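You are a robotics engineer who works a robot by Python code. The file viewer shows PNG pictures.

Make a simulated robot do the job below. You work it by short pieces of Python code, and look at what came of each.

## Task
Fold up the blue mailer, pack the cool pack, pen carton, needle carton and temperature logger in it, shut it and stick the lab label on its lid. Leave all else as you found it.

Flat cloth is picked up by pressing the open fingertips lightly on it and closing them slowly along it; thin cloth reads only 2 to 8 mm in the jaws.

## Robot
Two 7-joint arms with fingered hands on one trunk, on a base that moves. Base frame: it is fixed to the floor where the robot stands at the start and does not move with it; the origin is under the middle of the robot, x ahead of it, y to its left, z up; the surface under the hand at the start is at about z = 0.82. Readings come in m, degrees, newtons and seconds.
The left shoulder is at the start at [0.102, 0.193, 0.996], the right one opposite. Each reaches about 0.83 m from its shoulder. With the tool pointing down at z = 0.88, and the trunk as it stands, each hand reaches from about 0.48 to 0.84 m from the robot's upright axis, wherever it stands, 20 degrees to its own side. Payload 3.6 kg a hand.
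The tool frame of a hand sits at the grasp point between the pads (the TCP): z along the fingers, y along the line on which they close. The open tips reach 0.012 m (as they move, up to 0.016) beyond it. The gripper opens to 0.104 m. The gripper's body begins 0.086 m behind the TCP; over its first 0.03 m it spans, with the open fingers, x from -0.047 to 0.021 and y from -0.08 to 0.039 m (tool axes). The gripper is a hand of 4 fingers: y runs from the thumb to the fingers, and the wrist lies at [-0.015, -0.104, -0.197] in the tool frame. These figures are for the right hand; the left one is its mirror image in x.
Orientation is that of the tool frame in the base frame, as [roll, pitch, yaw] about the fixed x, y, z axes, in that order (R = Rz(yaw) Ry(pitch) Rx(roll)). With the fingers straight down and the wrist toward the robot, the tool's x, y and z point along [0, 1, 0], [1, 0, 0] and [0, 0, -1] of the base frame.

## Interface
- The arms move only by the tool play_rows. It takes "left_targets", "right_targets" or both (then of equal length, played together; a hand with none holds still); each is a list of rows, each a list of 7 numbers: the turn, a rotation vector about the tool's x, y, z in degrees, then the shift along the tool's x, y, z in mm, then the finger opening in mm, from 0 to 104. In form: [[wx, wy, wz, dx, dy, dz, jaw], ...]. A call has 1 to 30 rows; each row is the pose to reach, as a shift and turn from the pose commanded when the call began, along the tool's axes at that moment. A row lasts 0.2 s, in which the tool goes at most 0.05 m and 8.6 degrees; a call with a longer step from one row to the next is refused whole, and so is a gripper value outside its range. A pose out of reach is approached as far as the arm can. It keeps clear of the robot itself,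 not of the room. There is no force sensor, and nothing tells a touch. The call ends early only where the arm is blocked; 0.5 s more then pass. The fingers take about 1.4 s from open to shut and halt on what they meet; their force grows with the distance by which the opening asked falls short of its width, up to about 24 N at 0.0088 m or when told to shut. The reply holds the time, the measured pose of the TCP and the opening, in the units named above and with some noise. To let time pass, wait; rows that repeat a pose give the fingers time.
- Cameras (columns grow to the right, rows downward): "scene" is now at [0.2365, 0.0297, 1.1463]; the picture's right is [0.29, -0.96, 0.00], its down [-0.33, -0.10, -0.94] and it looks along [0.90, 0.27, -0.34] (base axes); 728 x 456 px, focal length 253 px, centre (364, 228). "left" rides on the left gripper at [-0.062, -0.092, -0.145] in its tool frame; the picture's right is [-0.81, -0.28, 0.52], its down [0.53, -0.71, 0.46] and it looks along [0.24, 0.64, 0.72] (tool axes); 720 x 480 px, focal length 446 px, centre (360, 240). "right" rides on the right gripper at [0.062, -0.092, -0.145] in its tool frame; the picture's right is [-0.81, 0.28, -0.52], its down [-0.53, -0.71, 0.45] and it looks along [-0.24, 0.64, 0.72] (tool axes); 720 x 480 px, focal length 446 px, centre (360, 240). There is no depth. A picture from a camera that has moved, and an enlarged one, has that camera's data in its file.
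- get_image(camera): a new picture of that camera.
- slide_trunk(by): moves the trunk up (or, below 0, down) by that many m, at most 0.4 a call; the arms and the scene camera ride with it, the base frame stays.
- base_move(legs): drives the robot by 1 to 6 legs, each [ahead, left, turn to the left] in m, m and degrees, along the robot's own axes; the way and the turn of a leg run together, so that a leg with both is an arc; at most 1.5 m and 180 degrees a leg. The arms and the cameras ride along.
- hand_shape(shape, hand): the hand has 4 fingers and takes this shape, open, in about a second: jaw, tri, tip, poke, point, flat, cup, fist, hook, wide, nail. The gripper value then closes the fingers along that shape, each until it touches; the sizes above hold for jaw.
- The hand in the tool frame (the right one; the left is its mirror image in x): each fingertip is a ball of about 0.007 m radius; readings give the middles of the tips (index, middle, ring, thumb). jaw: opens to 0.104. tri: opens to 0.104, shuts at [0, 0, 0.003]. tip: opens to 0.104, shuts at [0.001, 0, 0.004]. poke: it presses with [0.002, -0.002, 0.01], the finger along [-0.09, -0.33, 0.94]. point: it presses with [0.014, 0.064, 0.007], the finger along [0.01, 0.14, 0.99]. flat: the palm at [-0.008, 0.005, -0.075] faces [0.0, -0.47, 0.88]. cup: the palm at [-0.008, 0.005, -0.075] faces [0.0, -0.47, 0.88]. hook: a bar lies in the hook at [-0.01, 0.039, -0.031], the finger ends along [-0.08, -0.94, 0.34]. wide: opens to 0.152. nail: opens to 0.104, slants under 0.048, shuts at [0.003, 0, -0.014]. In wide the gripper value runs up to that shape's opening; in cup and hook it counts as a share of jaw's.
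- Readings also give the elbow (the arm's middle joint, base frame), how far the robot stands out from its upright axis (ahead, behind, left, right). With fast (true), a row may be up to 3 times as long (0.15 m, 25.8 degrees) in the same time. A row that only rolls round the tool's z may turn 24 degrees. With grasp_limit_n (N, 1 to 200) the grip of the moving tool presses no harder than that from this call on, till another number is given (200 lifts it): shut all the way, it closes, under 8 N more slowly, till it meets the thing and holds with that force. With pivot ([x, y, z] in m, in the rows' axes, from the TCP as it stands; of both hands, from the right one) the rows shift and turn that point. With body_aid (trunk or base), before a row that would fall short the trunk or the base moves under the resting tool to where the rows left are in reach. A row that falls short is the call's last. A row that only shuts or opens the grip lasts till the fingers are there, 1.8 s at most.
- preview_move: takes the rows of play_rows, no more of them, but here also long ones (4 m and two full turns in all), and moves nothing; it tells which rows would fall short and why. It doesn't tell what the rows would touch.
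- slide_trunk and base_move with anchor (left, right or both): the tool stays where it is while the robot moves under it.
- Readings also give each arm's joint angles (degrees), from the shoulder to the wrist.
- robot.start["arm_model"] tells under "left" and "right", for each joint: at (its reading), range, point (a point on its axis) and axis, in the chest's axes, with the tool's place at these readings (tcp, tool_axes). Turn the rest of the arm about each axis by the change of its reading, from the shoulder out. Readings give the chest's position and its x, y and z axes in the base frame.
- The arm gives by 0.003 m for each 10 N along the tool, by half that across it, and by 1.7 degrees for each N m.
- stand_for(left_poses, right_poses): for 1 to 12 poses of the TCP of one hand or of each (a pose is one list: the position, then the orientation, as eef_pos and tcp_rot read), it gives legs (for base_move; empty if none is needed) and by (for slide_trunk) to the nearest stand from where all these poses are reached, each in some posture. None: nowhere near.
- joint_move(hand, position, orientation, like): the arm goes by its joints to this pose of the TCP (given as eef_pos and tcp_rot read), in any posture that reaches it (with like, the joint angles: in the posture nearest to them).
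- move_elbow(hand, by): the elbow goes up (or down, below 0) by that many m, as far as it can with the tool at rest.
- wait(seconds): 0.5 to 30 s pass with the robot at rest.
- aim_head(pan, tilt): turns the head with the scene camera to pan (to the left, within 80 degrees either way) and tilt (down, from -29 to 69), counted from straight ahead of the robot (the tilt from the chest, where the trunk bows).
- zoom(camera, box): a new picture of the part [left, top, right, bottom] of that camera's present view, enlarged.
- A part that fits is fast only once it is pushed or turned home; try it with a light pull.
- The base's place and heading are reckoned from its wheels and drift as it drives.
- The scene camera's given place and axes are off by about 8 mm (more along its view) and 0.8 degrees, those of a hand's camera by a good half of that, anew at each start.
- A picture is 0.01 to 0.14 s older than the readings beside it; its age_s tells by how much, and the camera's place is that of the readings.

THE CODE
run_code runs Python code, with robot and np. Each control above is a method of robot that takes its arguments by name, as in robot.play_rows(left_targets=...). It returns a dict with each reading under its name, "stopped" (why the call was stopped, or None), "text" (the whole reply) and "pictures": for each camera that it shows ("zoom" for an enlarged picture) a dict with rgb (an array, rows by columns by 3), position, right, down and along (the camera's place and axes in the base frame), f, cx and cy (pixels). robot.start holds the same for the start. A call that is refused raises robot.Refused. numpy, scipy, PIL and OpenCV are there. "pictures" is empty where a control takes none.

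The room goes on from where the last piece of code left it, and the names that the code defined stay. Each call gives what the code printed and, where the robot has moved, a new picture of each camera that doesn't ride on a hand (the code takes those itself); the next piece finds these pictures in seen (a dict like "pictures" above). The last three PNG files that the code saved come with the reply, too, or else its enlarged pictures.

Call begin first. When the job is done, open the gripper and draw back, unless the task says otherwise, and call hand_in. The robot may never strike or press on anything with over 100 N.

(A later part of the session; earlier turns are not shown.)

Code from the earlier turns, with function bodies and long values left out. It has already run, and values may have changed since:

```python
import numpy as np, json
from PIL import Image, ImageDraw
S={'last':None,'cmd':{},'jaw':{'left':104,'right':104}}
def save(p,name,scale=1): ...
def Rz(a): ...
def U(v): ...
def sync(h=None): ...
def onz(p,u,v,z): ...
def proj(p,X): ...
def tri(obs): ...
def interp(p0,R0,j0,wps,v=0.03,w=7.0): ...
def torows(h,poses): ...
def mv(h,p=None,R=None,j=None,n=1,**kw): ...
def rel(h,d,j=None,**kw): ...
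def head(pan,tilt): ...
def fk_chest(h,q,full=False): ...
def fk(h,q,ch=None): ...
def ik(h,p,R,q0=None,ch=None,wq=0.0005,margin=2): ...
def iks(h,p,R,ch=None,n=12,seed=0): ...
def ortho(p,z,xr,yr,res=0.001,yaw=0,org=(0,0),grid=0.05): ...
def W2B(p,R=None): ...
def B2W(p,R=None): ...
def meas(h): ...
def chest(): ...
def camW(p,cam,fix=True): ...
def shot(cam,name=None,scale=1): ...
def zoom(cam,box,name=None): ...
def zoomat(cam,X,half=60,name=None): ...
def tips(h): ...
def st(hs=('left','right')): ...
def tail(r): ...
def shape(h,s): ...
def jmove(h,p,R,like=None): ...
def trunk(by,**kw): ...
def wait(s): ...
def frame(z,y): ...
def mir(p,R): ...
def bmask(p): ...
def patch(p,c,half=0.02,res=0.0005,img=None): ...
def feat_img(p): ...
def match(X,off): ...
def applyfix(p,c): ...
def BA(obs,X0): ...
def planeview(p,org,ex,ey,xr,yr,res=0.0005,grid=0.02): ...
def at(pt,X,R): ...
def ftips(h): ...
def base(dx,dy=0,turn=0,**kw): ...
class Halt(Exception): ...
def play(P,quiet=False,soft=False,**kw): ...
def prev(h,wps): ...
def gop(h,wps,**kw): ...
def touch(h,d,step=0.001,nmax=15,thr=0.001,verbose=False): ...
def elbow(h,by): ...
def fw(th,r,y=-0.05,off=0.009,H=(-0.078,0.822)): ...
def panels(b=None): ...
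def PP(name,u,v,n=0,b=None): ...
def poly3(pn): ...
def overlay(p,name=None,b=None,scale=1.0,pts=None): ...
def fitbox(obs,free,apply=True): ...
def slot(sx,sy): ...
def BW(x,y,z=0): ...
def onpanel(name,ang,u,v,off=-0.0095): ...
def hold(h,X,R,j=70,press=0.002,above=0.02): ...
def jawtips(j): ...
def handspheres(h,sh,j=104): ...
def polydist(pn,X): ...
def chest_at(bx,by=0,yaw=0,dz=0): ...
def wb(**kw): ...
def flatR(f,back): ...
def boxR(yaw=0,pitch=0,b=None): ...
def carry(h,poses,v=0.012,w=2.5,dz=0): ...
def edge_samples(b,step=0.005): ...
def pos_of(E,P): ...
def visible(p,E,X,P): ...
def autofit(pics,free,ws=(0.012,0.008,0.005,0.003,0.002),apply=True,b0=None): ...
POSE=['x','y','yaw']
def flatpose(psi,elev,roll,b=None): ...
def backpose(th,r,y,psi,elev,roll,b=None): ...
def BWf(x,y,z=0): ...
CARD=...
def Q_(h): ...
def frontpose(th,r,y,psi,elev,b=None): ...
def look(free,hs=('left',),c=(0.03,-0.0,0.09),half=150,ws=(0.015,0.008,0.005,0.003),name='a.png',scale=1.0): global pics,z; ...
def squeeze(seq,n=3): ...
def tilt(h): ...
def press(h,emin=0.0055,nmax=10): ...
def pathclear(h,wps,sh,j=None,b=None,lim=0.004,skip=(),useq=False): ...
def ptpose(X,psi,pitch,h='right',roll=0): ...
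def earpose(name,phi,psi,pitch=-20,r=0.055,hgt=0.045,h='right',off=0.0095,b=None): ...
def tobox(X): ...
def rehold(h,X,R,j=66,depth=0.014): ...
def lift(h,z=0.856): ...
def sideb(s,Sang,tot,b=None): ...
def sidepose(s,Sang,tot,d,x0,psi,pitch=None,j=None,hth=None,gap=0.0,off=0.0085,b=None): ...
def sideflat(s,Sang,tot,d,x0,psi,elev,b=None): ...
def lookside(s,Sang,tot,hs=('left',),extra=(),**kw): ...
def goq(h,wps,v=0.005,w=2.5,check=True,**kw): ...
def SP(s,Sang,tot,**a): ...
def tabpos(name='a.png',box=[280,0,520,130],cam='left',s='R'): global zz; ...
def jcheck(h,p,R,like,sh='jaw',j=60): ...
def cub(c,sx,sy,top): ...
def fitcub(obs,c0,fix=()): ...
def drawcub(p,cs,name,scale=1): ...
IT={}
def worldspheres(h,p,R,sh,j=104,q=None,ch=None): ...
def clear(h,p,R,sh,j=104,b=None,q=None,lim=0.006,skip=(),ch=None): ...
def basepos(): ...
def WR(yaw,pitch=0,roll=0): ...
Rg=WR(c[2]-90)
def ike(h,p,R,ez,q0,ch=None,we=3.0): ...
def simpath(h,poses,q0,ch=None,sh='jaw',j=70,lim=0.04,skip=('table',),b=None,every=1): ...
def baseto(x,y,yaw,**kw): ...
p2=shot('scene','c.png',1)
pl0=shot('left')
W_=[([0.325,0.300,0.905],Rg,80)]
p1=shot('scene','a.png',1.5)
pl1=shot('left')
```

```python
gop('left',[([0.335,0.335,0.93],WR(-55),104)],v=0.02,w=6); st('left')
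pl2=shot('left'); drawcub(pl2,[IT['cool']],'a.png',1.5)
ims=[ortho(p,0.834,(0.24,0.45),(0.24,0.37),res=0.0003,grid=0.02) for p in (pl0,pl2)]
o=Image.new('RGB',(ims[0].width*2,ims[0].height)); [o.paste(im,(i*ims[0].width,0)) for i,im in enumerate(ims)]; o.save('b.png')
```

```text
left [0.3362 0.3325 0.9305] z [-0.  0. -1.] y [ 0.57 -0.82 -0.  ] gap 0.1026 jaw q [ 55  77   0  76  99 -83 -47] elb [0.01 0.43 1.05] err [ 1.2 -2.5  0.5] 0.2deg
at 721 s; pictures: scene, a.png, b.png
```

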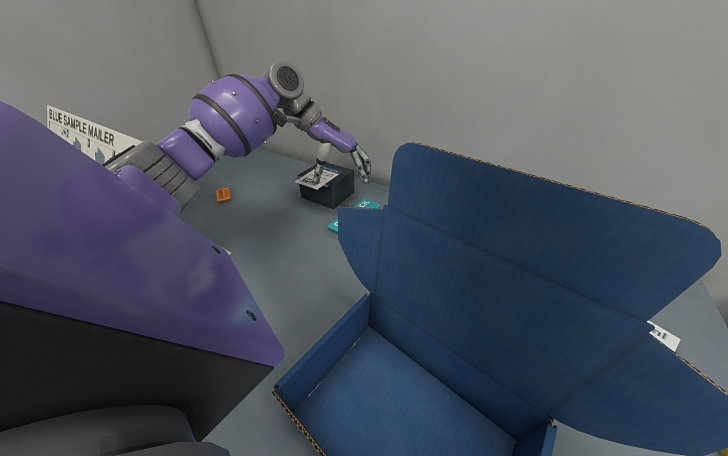

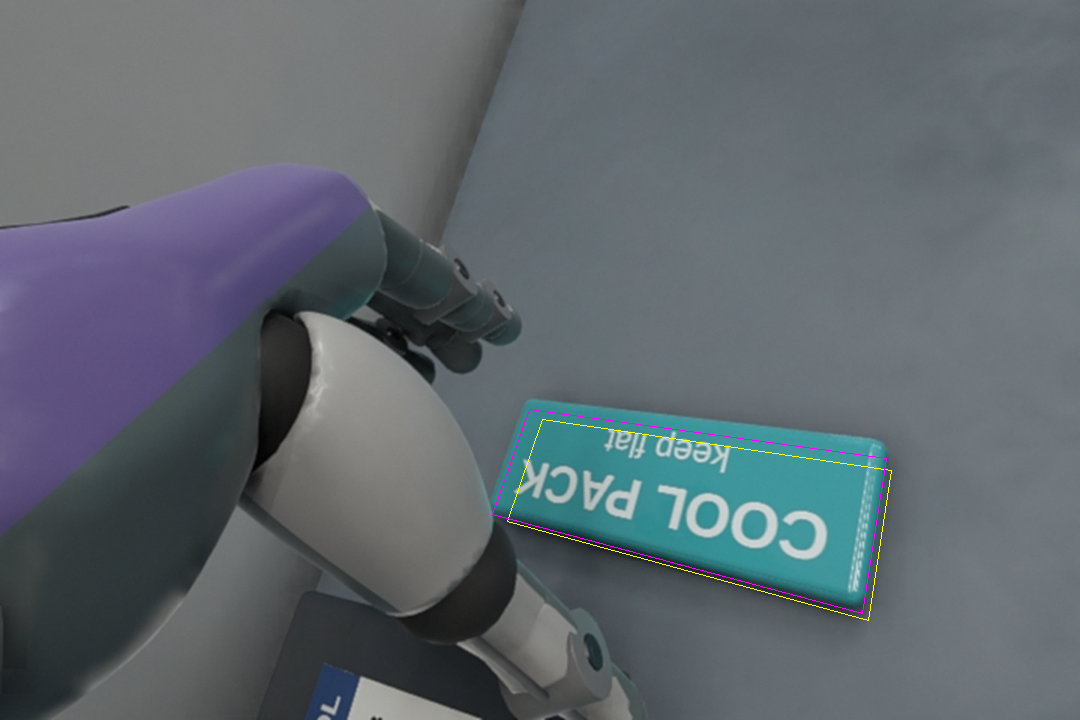

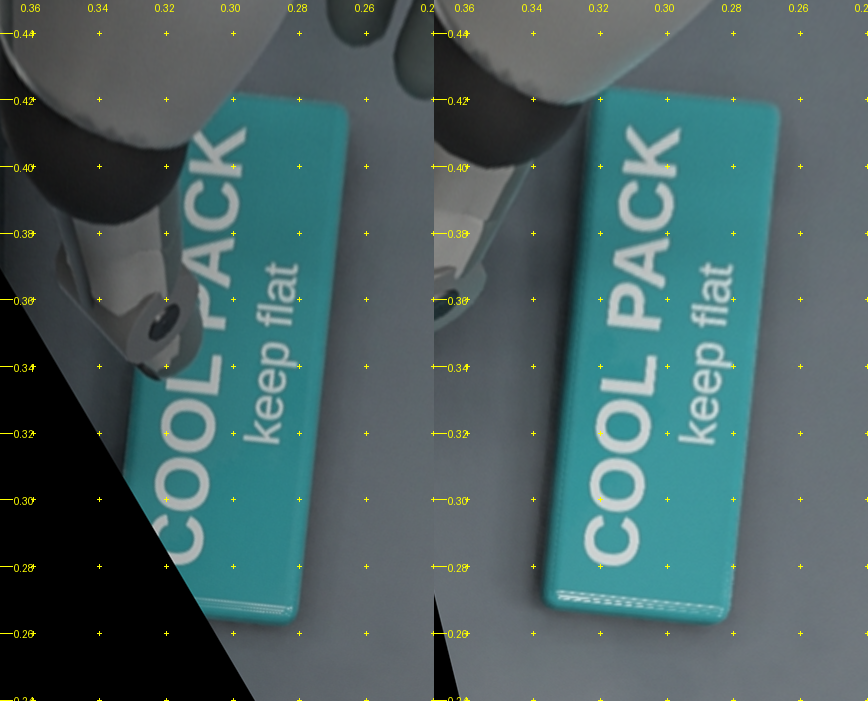

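```python
pb=seen['scene']
IT['cool']=np.array([0.344,0.302,-5.5,0.155,0.055,0.013]); Rg=WR(-95.5)
gop('left',[([0.340,0.300,0.90],WR(-75),84)],v=0.015,w=5); st('left')
elbow('left',-0.05); sync(); st('left')
pc=shot('scene','a.png',2)
for p in (p1,camW(pb,'scene'),pc):
    print(proj(p,poly3(CARD)).round())
def drawpoly(p,polys,name,scale=1):
    im=Image.fromarray(np.asarray(p['rgb']).astype(np.uint8)); im=im.resize((int(im.width*scale),int(im.height*scale)),Image.LANCZOS); d=ImageDraw.Draw(im)
    for X in polys:
        uv=[tuple(x) for x in proj(p,np.vstack([X,X[:1]]))*scale]; d.line(uv,fill=(255,0,255))
    if name: im.save(name)
    return im
ims=[drawpoly(p,[poly3(CARD)],None,3).crop((60,240,660,800)) for p in (p1,camW(pb,'scene'),pc)]
o=Image.new('RGB',(1800,560)); [o.paste(im,(i*600,0)) for i,im in enumerate(ims)]; o.save('b.png')
```

```text
left [0.3403 0.2973 0.9002] z [ 0.  0. -1.] y [ 0.26 -0.97 -0.  ] gap 0.0922 jaw q [ 71  67 -11  68  96 -94 -65] elb [0.05 0.39 1.02] err [ 0.3 -2.7  0.2] 0.1deg
elbow [0.07 0.35 0.98] 
left [0.34   0.2987 0.9005] z [ 0. -0. -1.] y [ 0.26 -0.96  0.  ] gap 0.0871 jaw q [  70   52   13   68   72 -110  -67] elb [0.07 0.35 0.98] err [0. 0. 0.] 0.0deg
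[[156. 306.]
 [167. 137.]
 [ 67. 104.]
 [ 70. 235.]]
[[143. 320.]
 [152. 144.]
 [ 52. 107.]
 [ 57. 243.]]
[[144. 320.]
 [153. 145.]
 [ 53. 108.]
 [ 58. 243.]]
at 724 s; pictures: scene, a.png, b.png
```

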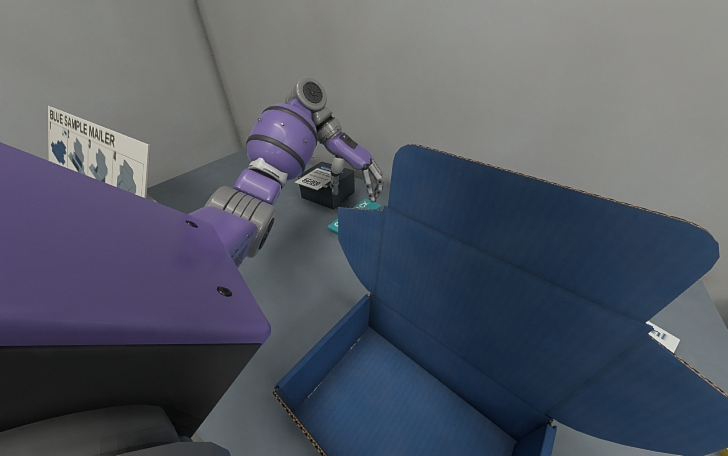

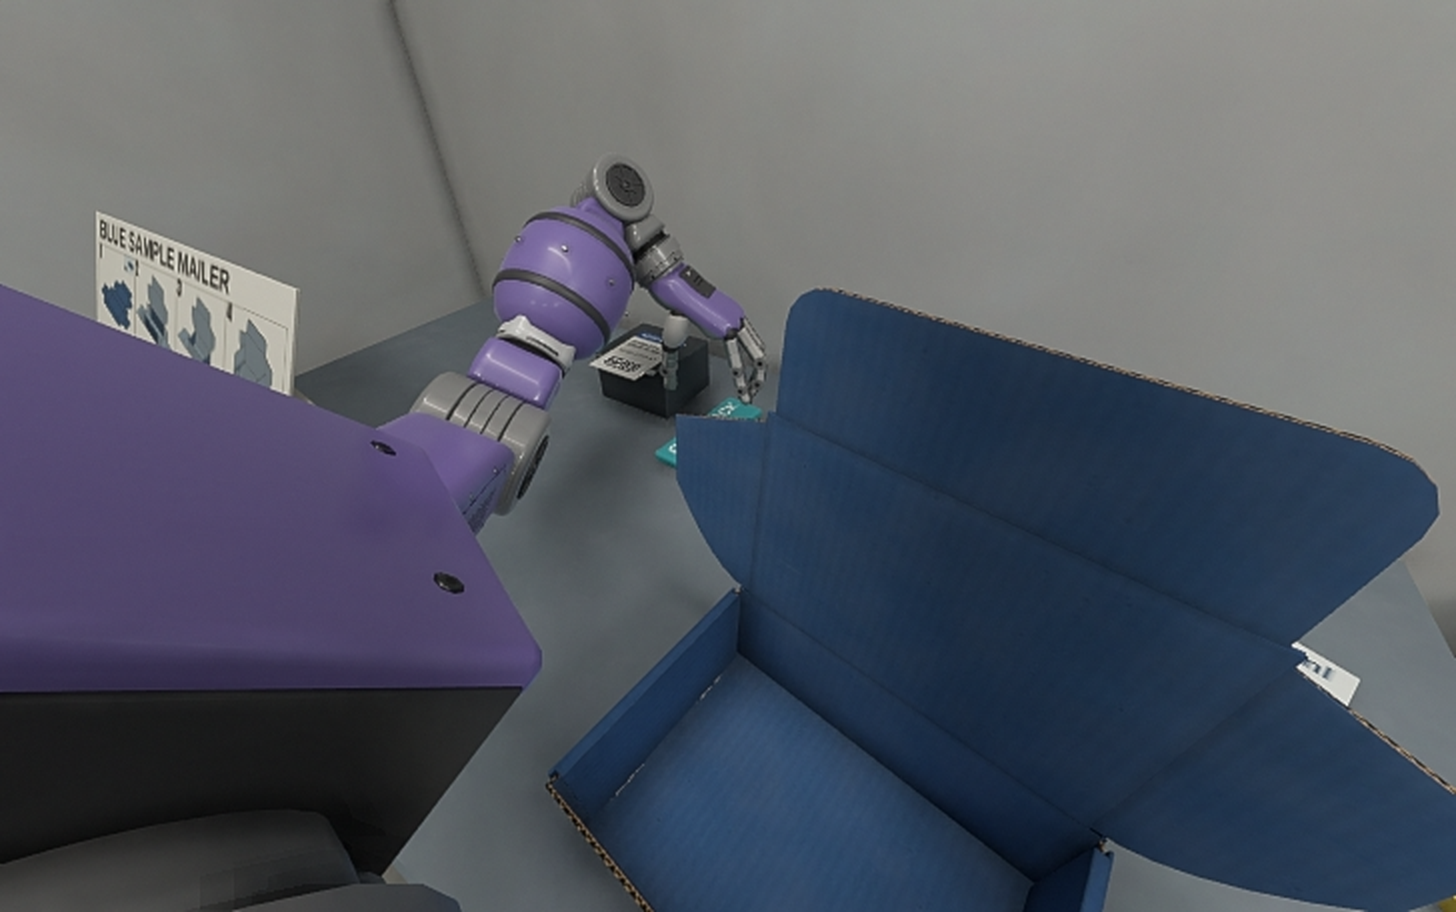

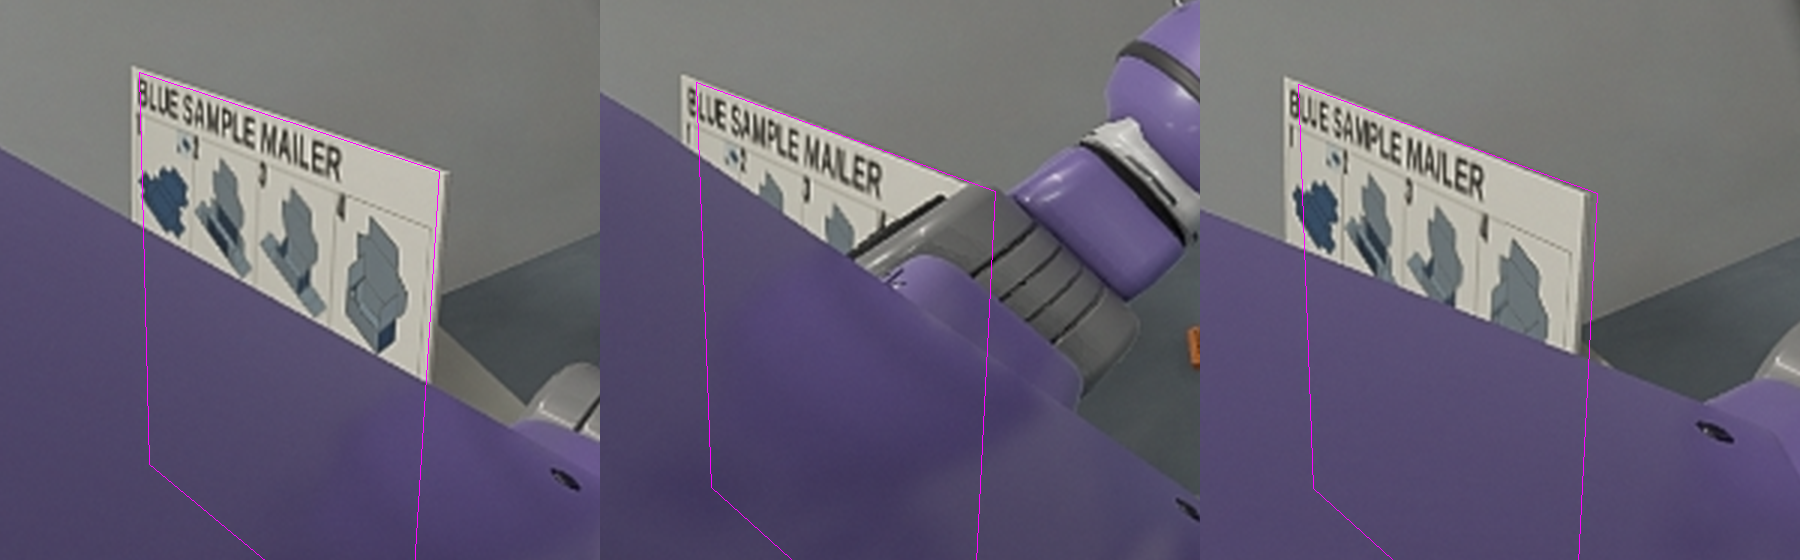

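```python
CARD=(CARD[0]+[0,0.008,0],CARD[1],CARD[2])
shape('left','tri')
mv('left',j=84)
gop('left',[([0.341,0.303,0.87],Rg,84)],v=0.012,w=4); st('left'); print(tips('left'))
head(45,35); z=zoomat('scene',[0.34,0.31,0.86],45,'a.png')
```

```text
left tri [[-0.0085, 0.0584, 0.0035], [0.0077, 0.0599, 0.0044], [0.0254, -0.0075, -0.0526], [0.0, -0.0593, 0.0021]] 0.097 
left [0.3412 0.3042 0.8721] z [-0. -0. -1.] y [-0.11 -0.99  0.  ] gap 0.0858 tri q [  82   55  -10   50   81 -112  -92] elb [0.09 0.34 1.01] err [0.2 1.2 2.1] 0.6deg
[[0.3281 0.2563 0.8675]
 [0.3447 0.2543 0.8676]
 [0.367  0.3081 0.9274]
 [0.346  0.3542 0.8693]]
head [44.9, 35.0]
at 729 s; pictures: scene, a.png
```

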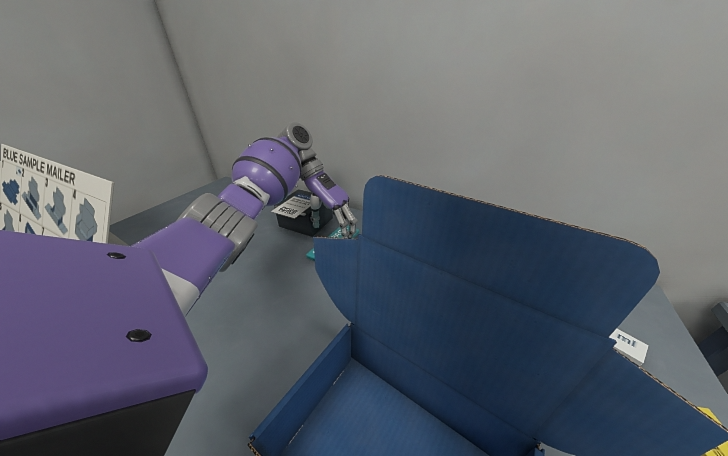

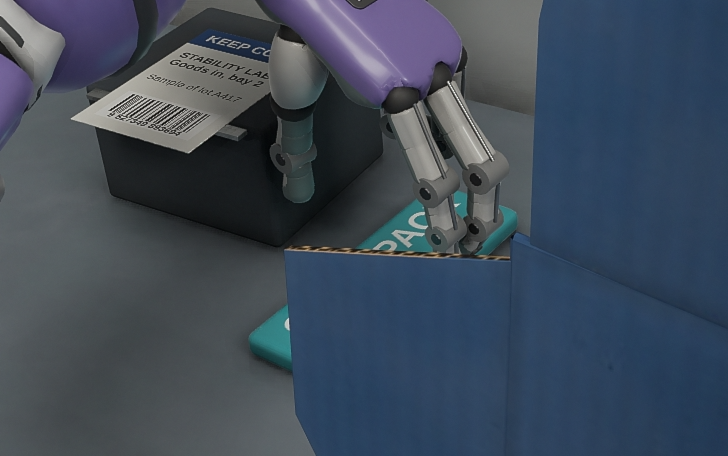

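```python
LAB=[z]
src='''
def settle(h,p,R=None,tol=0.0012,n=2):
    for i in range(n):
        e=np.asarray(p)-meas(h)[0]
        if np.linalg.norm(e)<tol: break
        mv(h,S['cmd'][h][0]+e,R)
'''
open('lib11.py','a').write(src); exec(src)
gop('left',[([0.344,0.302,0.842],Rg,74)],v=0.01,w=4); settle('left',[0.344,0.302,0.842]); st('left')
rel('left',[0,0,-0.0085],v=0.004); st('left'); print(tips('left'))
mv('left',j=0,grasp_limit_n=12); st('left'); print(tips('left'))
z=zoomat('scene',[0.34,0.31,0.86],45,'a.png')
```

```text
left [0.3443 0.3018 0.8432] z [-0. -0. -1.] y [-0.11 -0.99  0.  ] gap 0.0749 tri q [  81   54  -10   47   80 -109  -95] elb [0.09 0.34 1.  ] err [ 1.1 -0.7  0.8] 0.6deg
left [0.3432 0.3004 0.8348] z [-0. -0. -1.] y [-0.11 -0.99  0.  ] gap 0.0749 tri q [  80   54  -10   47   80 -108  -95] elb [0.09 0.34 1.  ] err [ 0.  -2.1  0.9] 0.6deg
[[0.3303 0.2586 0.8306]
 [0.3475 0.2555 0.8305]
 [0.3691 0.3043 0.8901]
 [0.3475 0.3448 0.8315]]
left [0.3432 0.3006 0.8346] z [-0.  0. -1.] y [-0.11 -0.99  0.  ] gap 0.0538 tri q [  80   54  -10   47   80 -108  -95] elb [0.09 0.34 1.  ] err [ 0.1 -1.9  0.7] 0.6deg
[[0.33   0.2681 0.8297]
 [0.3491 0.2663 0.8305]
 [0.3696 0.3051 0.8919]
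 [0.3466 0.3357 0.832 ]]
at 734 s; pictures: scene, a.png
```

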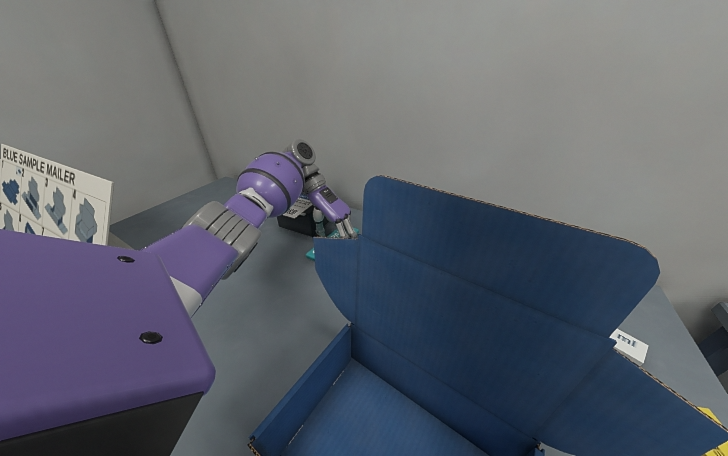

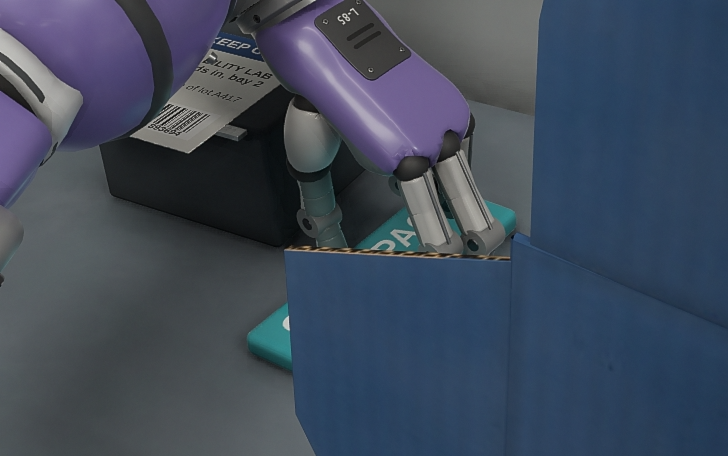

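```python
mv('left',j=68); Rg2=WR(-95.5,-2.5)
mv('left',S['cmd']['left'][0]+[0,0.001,-0.0028],Rg2,n=2); print(tips('left'))
mv('left',j=0); st('left'); print(tips('left'))
GR={'cool':meas('left')}
rel('left',[0,0,0.03],v=0.008); st('left'); print(tips('left'))
z=zoomat('scene',[0.34,0.31,0.86],45,'a.png')
```

```text
[[0.3291 0.2627 0.8305]
 [0.3474 0.26   0.8296]
 [0.3677 0.3088 0.8881]
 [0.347  0.3446 0.8281]]
left [0.3427 0.3038 0.8326] z [-0.   -0.03 -1.  ] y [-0.1  -0.99  0.03] gap 0.0521 tri q [  80   54   -9   45   81 -108  -97] elb [0.09 0.34 1.  ] err [-0.4  0.4  1.5] 0.9deg
[[0.3312 0.2735 0.8303]
 [0.3475 0.2719 0.8297]
 [0.3684 0.3103 0.892 ]
 [0.3466 0.3409 0.8286]]
left [0.3443 0.3033 0.8628] z [-0.   -0.04 -1.  ] y [-0.1  -0.99  0.04] gap 0.0512 tri q [  83   55  -11   46   83 -110  -95] elb [0.09 0.34 1.01] err [ 1.2 -0.2  1.7] 0.6deg
[[0.3325 0.2732 0.8599]
 [0.3491 0.2714 0.86  ]
 [0.3702 0.3076 0.9282]
 [0.348  0.3392 0.8582]]
at 738 s; pictures: scene, a.png
```

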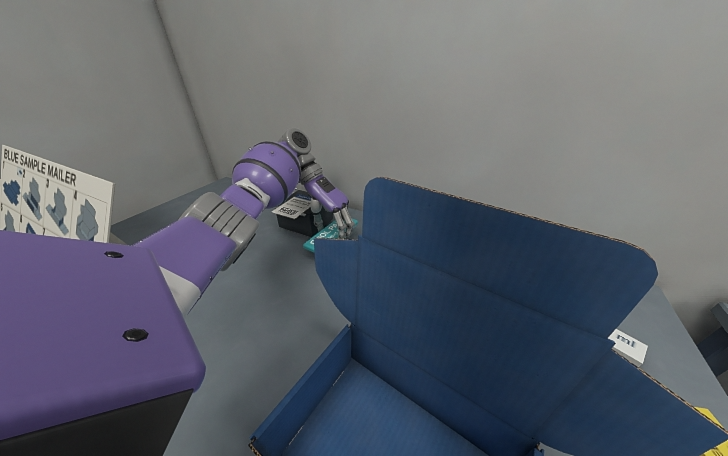

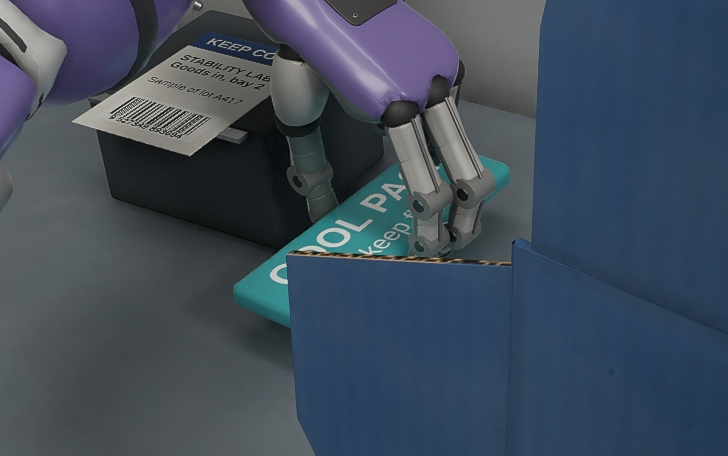

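```python
rel('left',[-0.003,-0.015,0.012],v=0.01)
b=basepos(); baseto(b[0]-0.07,b[1]-0.005,b[2]); st('left')
gop('left',[([0.335,0.28,0.88],WR(-45,-2.5),0)],v=0.012,w=4); st('left')
c0,C0=chest(); q=Q_('left'); p_,R_=meas('left')
simpath('left',[(p_+[d,0,0],R_,(c0+[d,0,0],C0)) for d in np.linspace(0.0,-0.3,7)],q,lim=0.07,j=54);
pl=shot('left','a.png')
```

```text
base at [-0.3549 -0.0013] -19.8  None
left [0.2727 0.2832 0.8733] z [-0.01 -0.04 -1.  ] y [-0.11 -0.99  0.04] gap 0.0512 tri q [  82   58  -16   51   90 -108  -89] elb [0.02 0.34 1.01] err [0. 0. 0.] 0.0deg
left [0.3338 0.2787 0.8811] z [ 0.03 -0.03 -1.  ] y [ 0.71 -0.7   0.04] gap 0.0512 tri q [ 68  61  -6  70  80 -78 -38] elb [-0.01  0.37  0.99] err [-1.2 -1.3  1.1] 0.3deg
[0.33 0.28 0.88] [ 68  61  -6  70  80 -78 -38] e0/0 el [-0.01  0.37  0.99] d0.52 {'card:forearm': 51}
[0.28 0.28 0.88] [ 68  61  -6  70  80 -78 -38] e0/0 el [-0.06  0.37  0.99] d0.52 {'card:forearm': 59}
[0.23 0.28 0.88] [ 68  61  -6  70  80 -78 -38] e0/0 el [-0.11  0.37  0.99] d0.52 {'card:forearm': 47}
[0.18 0.28 0.88] [ 68  61  -6  70  80 -78 -38] e0/0 el [-0.16  0.37  0.99] d0.52 {'card:forearm': 47}
[0.13 0.28 0.88] [ 68  61  -6  70  80 -78 -38] e0/0 el [-0.21  0.37  0.99] d0.52 {'card:forearm': 56, 'DL:index': 59, 'DL:palm': 60, 'card:wrist': 64}
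[0.08 0.28 0.88] [ 68  61  -6  70  80 -78 -38] e0/0 el [-0.26  0.37  0.99] d0.52 {'DL:index': 57, 'DL:palm': 61, 'DL:middle': 65, 'card:wrist': 67}
[0.03 0.28 0.88] [ 68  61  -6  70  80 -78 -38] e0/0 el [-0.31  0.37  0.99] d0.52 {}
at 744 s; pictures: scene, a.png
```

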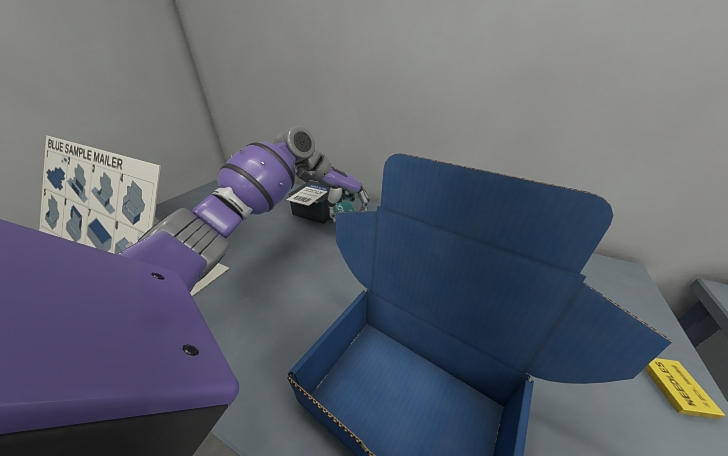

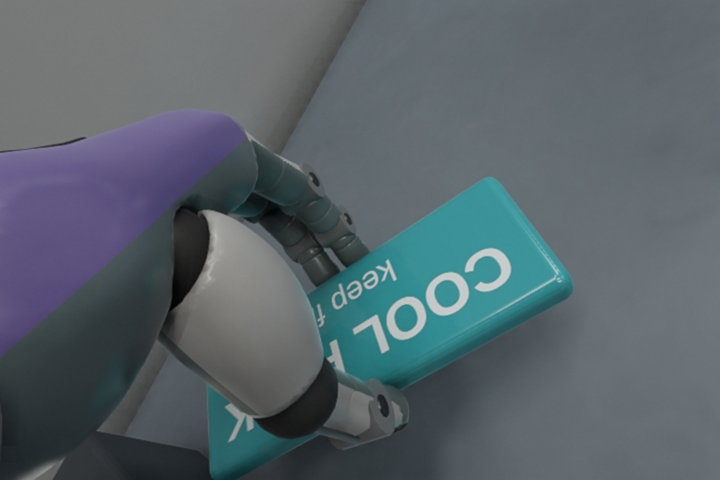

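```python
b=basepos(); baseto(-0.66,b[1]-0.005,b[2]); st('left')
gop('left',[([-0.03,0.26,0.90],WR(-35,-2.5),0),([-0.07,0.20,0.96],WR(-20,-2.5),0)],v=0.02,w=4); st('left')
baseto(-0.58,-0.07,-5,anchor='left'); st()
head(8,42); look(POSE+['lid'],hs=('left',),name='a.png',scale=1.5)
```

```text
base at [-0.6582 -0.0046] -19.3  None
left [0.0252 0.2789 0.8801] z [ 0.03 -0.03 -1.  ] y [ 0.71 -0.7   0.05] gap 0.0508 tri q [ 68  61  -6  70  80 -78 -38] elb [-0.32  0.37  0.99] err [0. 0. 0.] 0.0deg
left [-0.07    0.2011  0.9602] z [ 0.04 -0.01 -1.  ] y [ 0.94 -0.34  0.04] gap 0.0503 tri q [ 46  74   7 116  68 -80  23] elb [-0.37  0.42  1.03] err [0.  1.1 0.2] 0.4deg
base at [-0.5837 -0.0684] -5.4  None
left [-0.0696  0.1982  0.961 ] z [ 0.04 -0.01 -1.  ] y [ 0.94 -0.34  0.04] gap 0.0504 tri q [ 60  69  -6 121  72 -82  19] elb [-0.38  0.4   1.02] err [0. 0. 0.] 0.0deg
right [-0.144  -0.4122  1.0196] z [ 0.26 -0.01 -0.97] y [ 0.96 -0.04  0.26] gap 0.0586 jaw q [ 92  90 -41 135  66 -65  48] elb [-0.52 -0.58  1.11] err [0. 0. 0.] 0.0deg
head [8.1, 42.1] 
fit {'x': -0.0013, 'y': 0.0139, 'yaw': -9.8, 'lid': -0.8} sd [0.1 0.1 0.  0.1] n 983 med 0.19
at 752 s; pictures: scene, a.png
```

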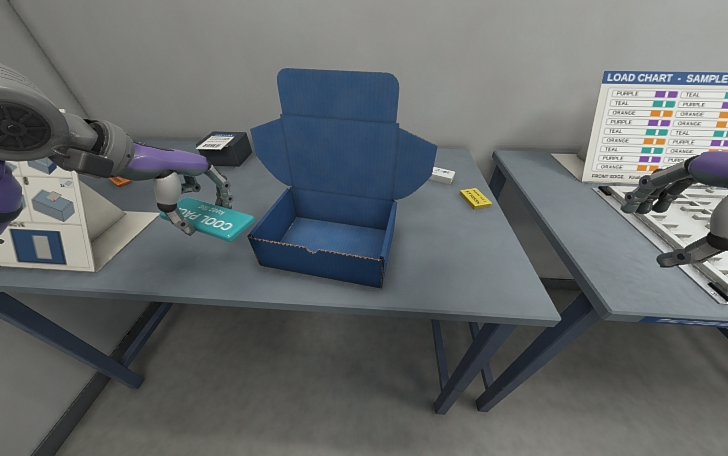

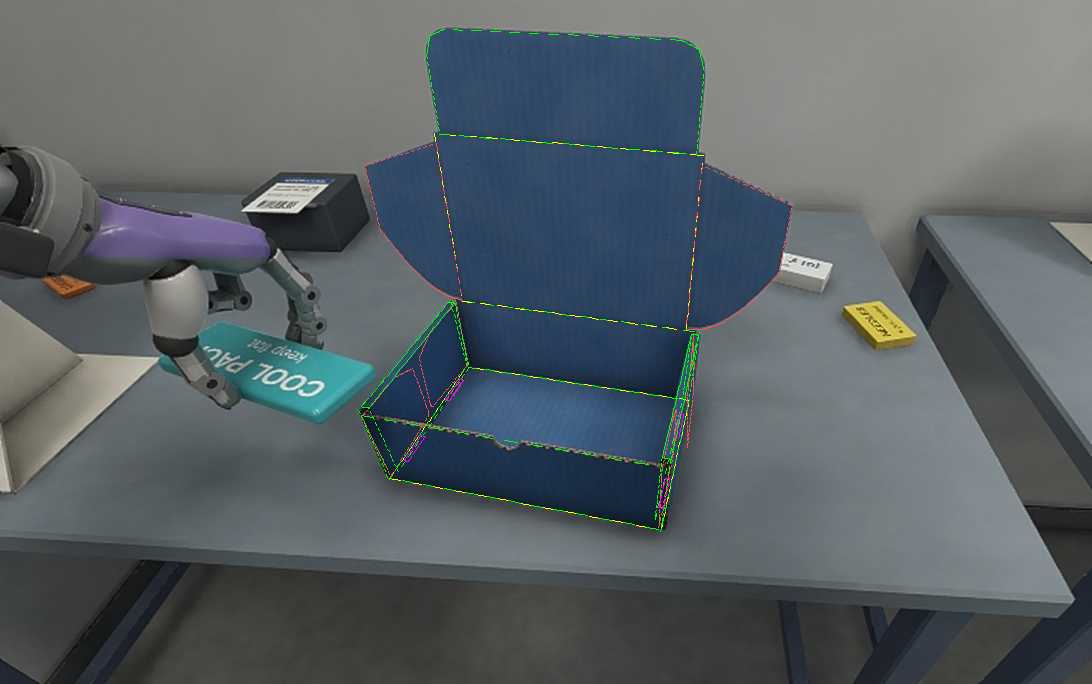

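```python
src='''
def boxcorners(o,R,L):
    return np.array([o+R@(np.array([a,b,c])*L/2) for c in (-1,1) for a,b in ((-1,-1),(1,-1),(1,1),(-1,1))])
def drawobj(p,o,R,L,name,scale=1.0):
    C=boxcorners(o,R,np.array(L)); return drawpoly(p,[C[:4],C[4:]],name,scale)
'''
open('lib11.py','a').write(src); exec(src)
pg_,Rg_=GR['cool']; o=np.array([0.344,0.306,0.8275]); Ro=Rz(-5.5)
INH=(Rg_.T@(o-pg_),Rg_.T@Ro); print(INH[0])
p_,R_=meas('left'); L=[0.155,0.055,0.013]
z=zoomat('scene',p_,50); drawobj(z,p_+R_@INH[0],R_@INH[1],L,'a.png',1.3); drawobj(shot('left'),p_+R_@INH[0],R_@INH[1],L,'b.png',1.3)
for xb in (0.005,0.012,0.02):
    Rp=boxR(0,-2.5); X=BW(xb,0,0.0115)
    print(xb,clear('left',X,Rp,'jaw',62,lim=0.02,skip=('table','base')))
q=ik('left',X,Rp)[0]; print(q.round(),fk('left',q)[2][3])
```

```text
[ 0.001  -0.0025  0.005 ]
0.005 {}
0.012 {'B:middle': 13, 'B:ring': 15, 'B:index': 17}
0.02 {'B:middle': 5, 'B:ring': 7, 'B:index': 9, 'B:ringtip': 14, 'B:middletip': 14, 'B:indextip': 15, 'lid:middle': 19, 'lid:ring': 19}
[ 80.  36. -47. 106.  32. -82.  44.] [-0.2627  0.2598  0.9384]
at 752 s; pictures: a.png, b.png
```

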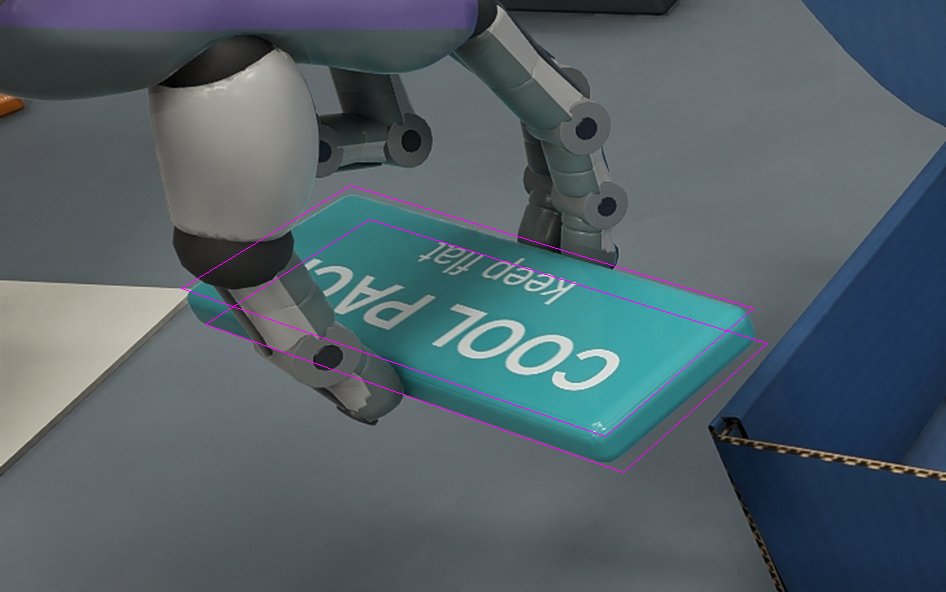

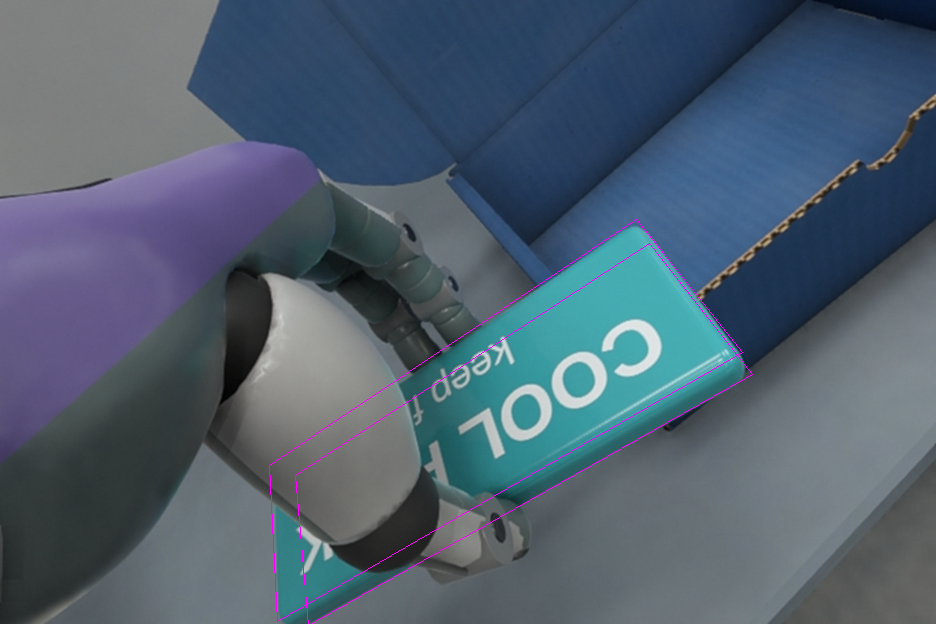

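```python
Rp=boxR(0,-2.5); X=BW(0.015,0,0.013)
gop('left',[(BW(-0.015,0.08,0.13),Rp,0),(BW(0.0,0.0,0.125),Rp,0)],v=0.02,w=4); st('left')
gop('left',[(BW(0.008,0.0,0.06),Rp,0),(X+[0,0,0.012],Rp,0)],v=0.012); settle('left',X+[0,0,0.012]); st('left')
z=zoomat('scene',BW(0,0,0.05),75,'a.png'); pl=shot('left'); overlay(pl,'b.png',scale=1.3)
```

```text
left [-0.0011  0.0127  0.9466] z [ 0.04 -0.01 -1.  ] y [ 0.98 -0.18  0.04] gap 0.0504 tri q [  88   34  -38  113   39 -100   41] elb [-0.23  0.25  0.97] err [ 0.2 -1.2 -0.4] 0.4deg
left [0.0137 0.0102 0.847 ] z [ 0.04 -0.01 -1.  ] y [ 0.98 -0.18  0.04] gap 0.0505 tri q [ 78  35 -42 108  31 -86  41] elb [-0.27  0.26  0.93] err [ 0.  -1.5  1.5] 0.4deg
at 758 s; pictures: scene, a.png, b.png
```

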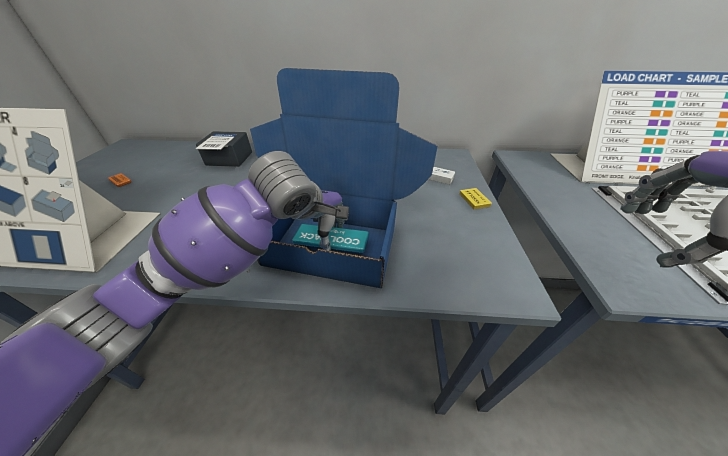

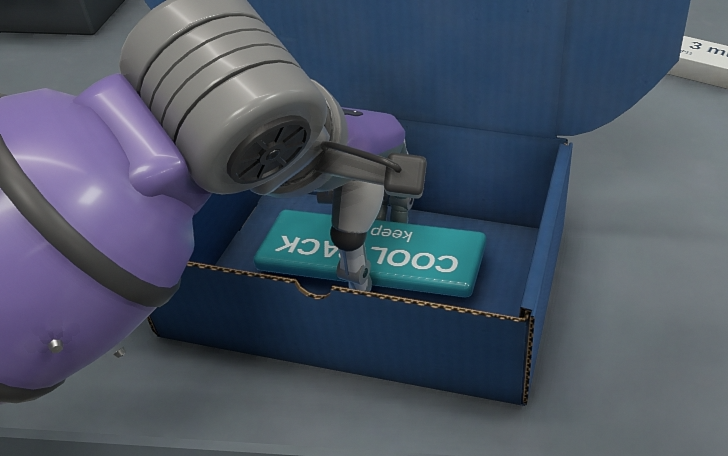

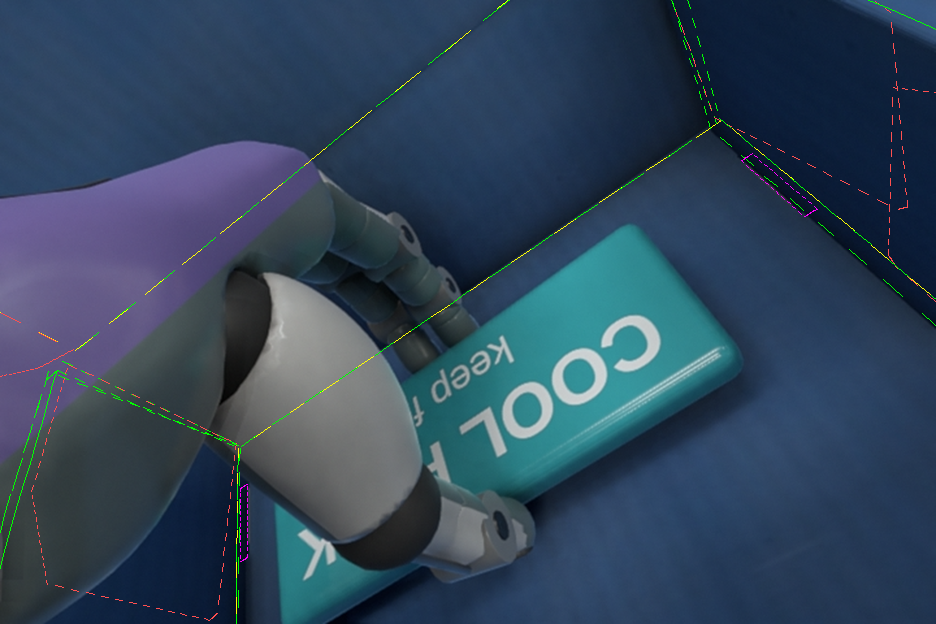

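```python
rel('left',[0,0,-0.0125],v=0.004); st('left'); print(tips('left'))
mv('left',j=63); st('left')
gop('left',[(S['cmd']['left'][0]+[-0.003,0,0.03],None,63),(BW(-0.01,0,0.125),boxR(0,-6),63)],v=0.012)
pl=shot('left','b.png')
gop('left',[([-0.08,0.2,0.98],WR(-25,-12),63)],v=0.025); st('left')
look(POSE,hs=('left',),name=None); z=zoomat('scene',BW(0,0,0.05),75,'a.png')
```

```text
left [0.0143 0.0118 0.8377] z [ 0.05 -0.01 -1.  ] y [ 0.98 -0.17  0.05] gap 0.0506 tri q [ 77  35 -43 107  30 -84  41] elb [-0.27  0.26  0.93] err [0.6 0.1 4.7] 0.4deg
[[ 0.0442 -0.0015  0.8343]
 [ 0.0477  0.0149  0.8351]
 [ 0.0121  0.0382  0.9028]
 [-0.0203  0.0192  0.8325]]
left [0.0141 0.0122 0.8371] z [ 0.04 -0.01 -1.  ] y [ 0.98 -0.17  0.05] gap 0.0653 tri q [ 77  34 -43 107  30 -84  41] elb [-0.27  0.26  0.93] err [0.4 0.4 4.1] 0.3deg
left [-0.0823  0.1978  0.9796] z [ 0.19 -0.09 -0.98] y [ 0.88 -0.42  0.21] gap 0.0643 tri q [ 36  72  18 126  76 -70  12] elb [-0.42  0.41  1.02] err [-2.3 -2.2 -0.4] 0.3deg
fit {'x': -0.0013, 'y': 0.0138, 'yaw': -9.7} sd [0.1 0.1 0. ] n 1167 med 0.23
at 765 s; pictures: scene, b.png, a.png
```

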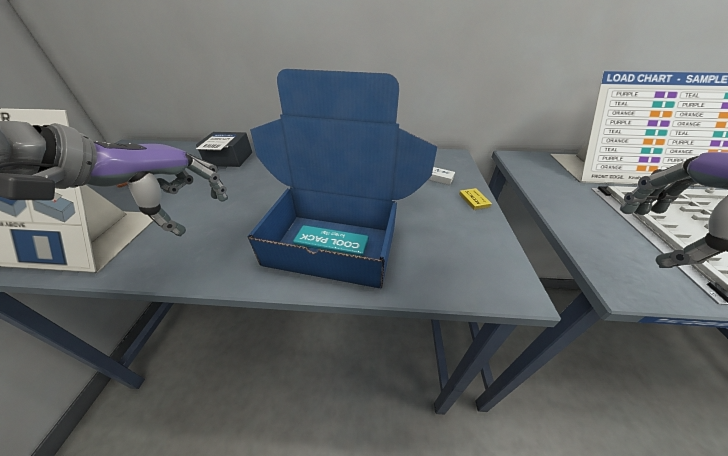

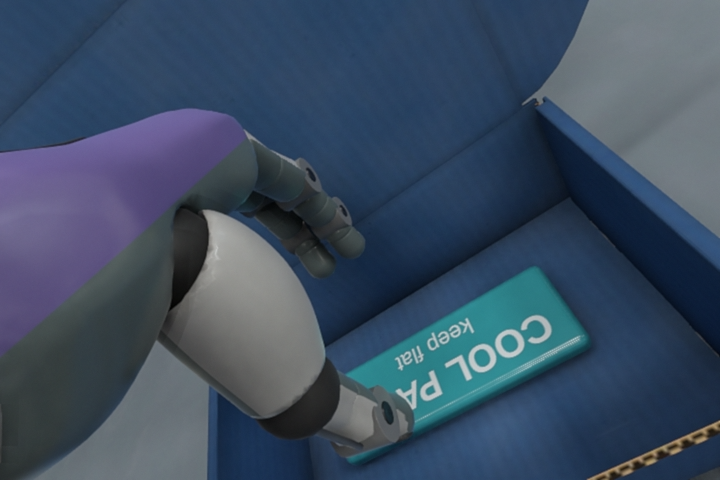

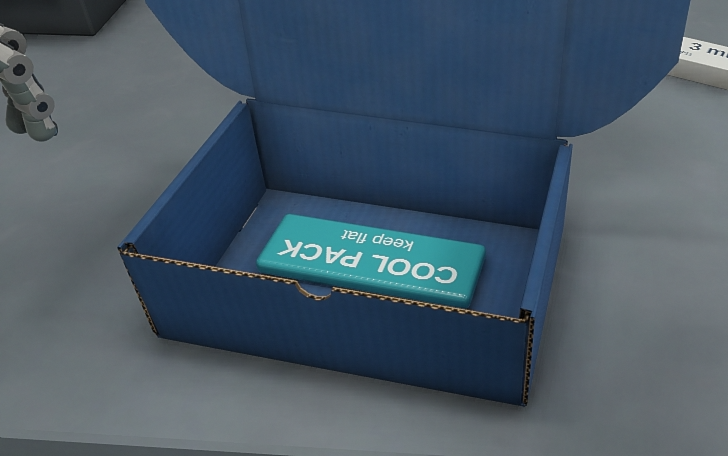

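```python
c=IT['pen']; Rg=WR(c[2]); pg=np.array([c[0],c[1],0.836])
b0=basepos(); print(b0)
def ride(h,b1,b0=None):
    b0=basepos() if b0 is None else b0; p,R=meas(h); Q=Rz(b1[2]-b0[2]); return np.array([b1[0],b1[1],0])+Q@(p-[b0[0],b0[1],0]),Q@R
def chride(b1):
    b0=basepos(); p,R=chest(); Q=Rz(b1[2]-b0[2]); return np.array([b1[0],b1[1],0])+Q@(p-[b0[0],b0[1],0]),Q@R
def simbase(b1,n=6,lim=0.06):
    b0=basepos()
    for t in np.linspace(0,1,n):
        b=b0+(np.array(b1)-b0)*t
        print(b.round(2),[(ride(h,b)[0].round(2).tolist(),dict(list(clear(h,*ride(h,b),'jaw',70,q=Q_(h),ch=chride(b),lim=lim).items())[:2])) for h in ('left','right')])
b1=(-0.41,-0.20,20); simbase(b1)
simpath('right',[x[:2] for x in interp(*ride('right',b1),0,[([0.25,-0.30,0.95],WR(0,-5)),(pg+[0,0,0.06],Rg),(pg,Rg)],0.05,12)],Q_('right'),chride(b1),lim=0.07);
```

```text
[-0.5836 -0.0684 -5.4   ]
[-0.58 -0.07 -5.4 ] [([-0.08, 0.2, 0.98], {}), ([-0.14, -0.41, 1.02], {})]
[-0.55 -0.09 -0.32] [([-0.07, 0.21, 0.98], {}), ([-0.08, -0.4, 1.02], {})]
[-0.51 -0.12  4.76] [([-0.07, 0.23, 0.98], {}), ([-0.02, -0.38, 1.02], {})]
[-0.48 -0.15  9.84] [([-0.07, 0.24, 0.98], {}), ([0.04, -0.36, 1.02], {})]
[-0.44 -0.17 14.92] [([-0.07, 0.25, 0.98], {}), ([0.09, -0.34, 1.02], {})]
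[-0.41 -0.2  20.  ] [([-0.07, 0.26, 0.98], {}), ([0.14, -0.32, 1.02], {})]
[ 0.17 -0.31  1.  ] [ 93  79 -44 129  58 -75  53] e0/0 el [-0.09 -0.61  1.08] d0.31 {}
[ 0.21 -0.31  0.97] [ 95  69 -48 120  52 -83  56] e0/0 el [-0.05 -0.58  1.06] d0.35 {}
[ 0.25 -0.3   0.95] [ 97  60 -52 109  47 -87  57] e0/0 el [-0.02 -0.55  1.05] d0.40 {}
[ 0.28 -0.28  0.93] [ 99  51 -55  99  41 -91  63] e0/0 el [ 0.   -0.5   1.04] d0.43 {}
[ 0.3  -0.25  0.91] [102  42 -57  87  36 -93  67] e0/0 el [ 0.02 -0.46  1.03] d0.48 {}
[ 0.33 -0.23  0.9 ] [104  32 -59  71  33 -93  71] e0/0 el [ 0.04 -0.4   1.03] d0.52 {}
[ 0.33 -0.23  0.87] [102  32 -60  71  31 -90  72] e0/0 el [ 0.03 -0.4   1.02] d0.52 {}
[ 0.33 -0.23  0.84] [ 99  32 -61  70  30 -87  74] e0/0 el [ 0.03 -0.4   1.01] d0.53 {'DR:forearm': 69}
at 765 s; pictures: none, as the robot has not moved
```

```python
ps=camW(seen['scene'],'scene')
print('card2 bottom left',onz(ps,583,180,0.82),onz(ps,700,187,0.82),'stand',onz(ps,551,154,0.82))
print(tri([(ps,604,71),(p2,274,43)]), tri([(ps,583,180),(p2,322,142)]), onz(p2,383,104,0.82))
baseto(*b1); st(); head(-20,42)
```

```text
card2 bottom left [ 0.3282 -0.7139  0.82  ] [ 0.3058 -1.0355  0.82  ] stand [ 0.5077 -0.7055  0.82  ]
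(array([ 0.4378, -0.6823,  1.0905]), [np.float64(1.2), np.float64(1.2)]) (array([ 0.2909, -0.6797,  0.8407]), [np.float64(1.0), np.float64(1.0)]) [ 0.3525 -1.1472  0.82  ]
base at [-0.409  -0.2001] 20.200000000000003  None
left [-0.0727  0.2588  0.9789] z [ 0.21 -0.   -0.98] y [0.98 0.01 0.21] gap 0.0643 tri q [ 36  72  18 126  76 -70  12] elb [-0.47  0.3   1.02] err [0. 0. 0.] 0.0deg
right [ 0.1356 -0.3192  1.0195] z [ 0.24  0.1  -0.97] y [0.89 0.37 0.26] gap 0.0586 jaw q [ 92  90 -41 135  66 -65  48] elb [-0.14 -0.64  1.11] err [0. 0. 0.] 0.0deg
head [-19.9, 42.1]
at 769 s; pictures: scene
```

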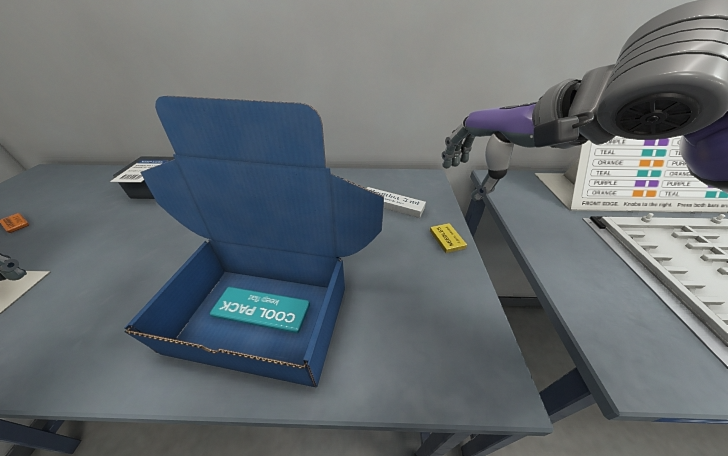

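```python
gop('right',[([0.21,-0.36,0.95],WR(10,-3),104)],v=0.02,w=5); st('right'); pr0=shot('right')
gop('right',[([0.32,-0.255,0.93],WR(-15),104)],v=0.02,w=5); st('right'); pr1=shot('right')
drawcub(pr0,[IT['needle'],IT['pen']],'a.png',1.4); drawcub(pr1,[IT['needle'],IT['pen']],'b.png',1.4)
```

```text
right [ 0.2094 -0.3591  0.9502] z [ 0.05  0.01 -1.  ] y [0.98 0.17 0.05] gap 0.0948 jaw q [ 88  78 -45 115  61 -74  45] elb [-0.09 -0.61  1.07] err [-0.6  0.9  0.2] 0.2deg
right [ 0.3204 -0.2535  0.9323] z [-0. -0. -1.] y [ 0.97 -0.26  0.  ] gap 0.0946 jaw q [103  40 -54  80  37 -93  60] elb [ 0.02 -0.44  1.04] err [0.4 1.5 2.3] 0.2deg
at 774 s; pictures: scene, a.png, b.png
```

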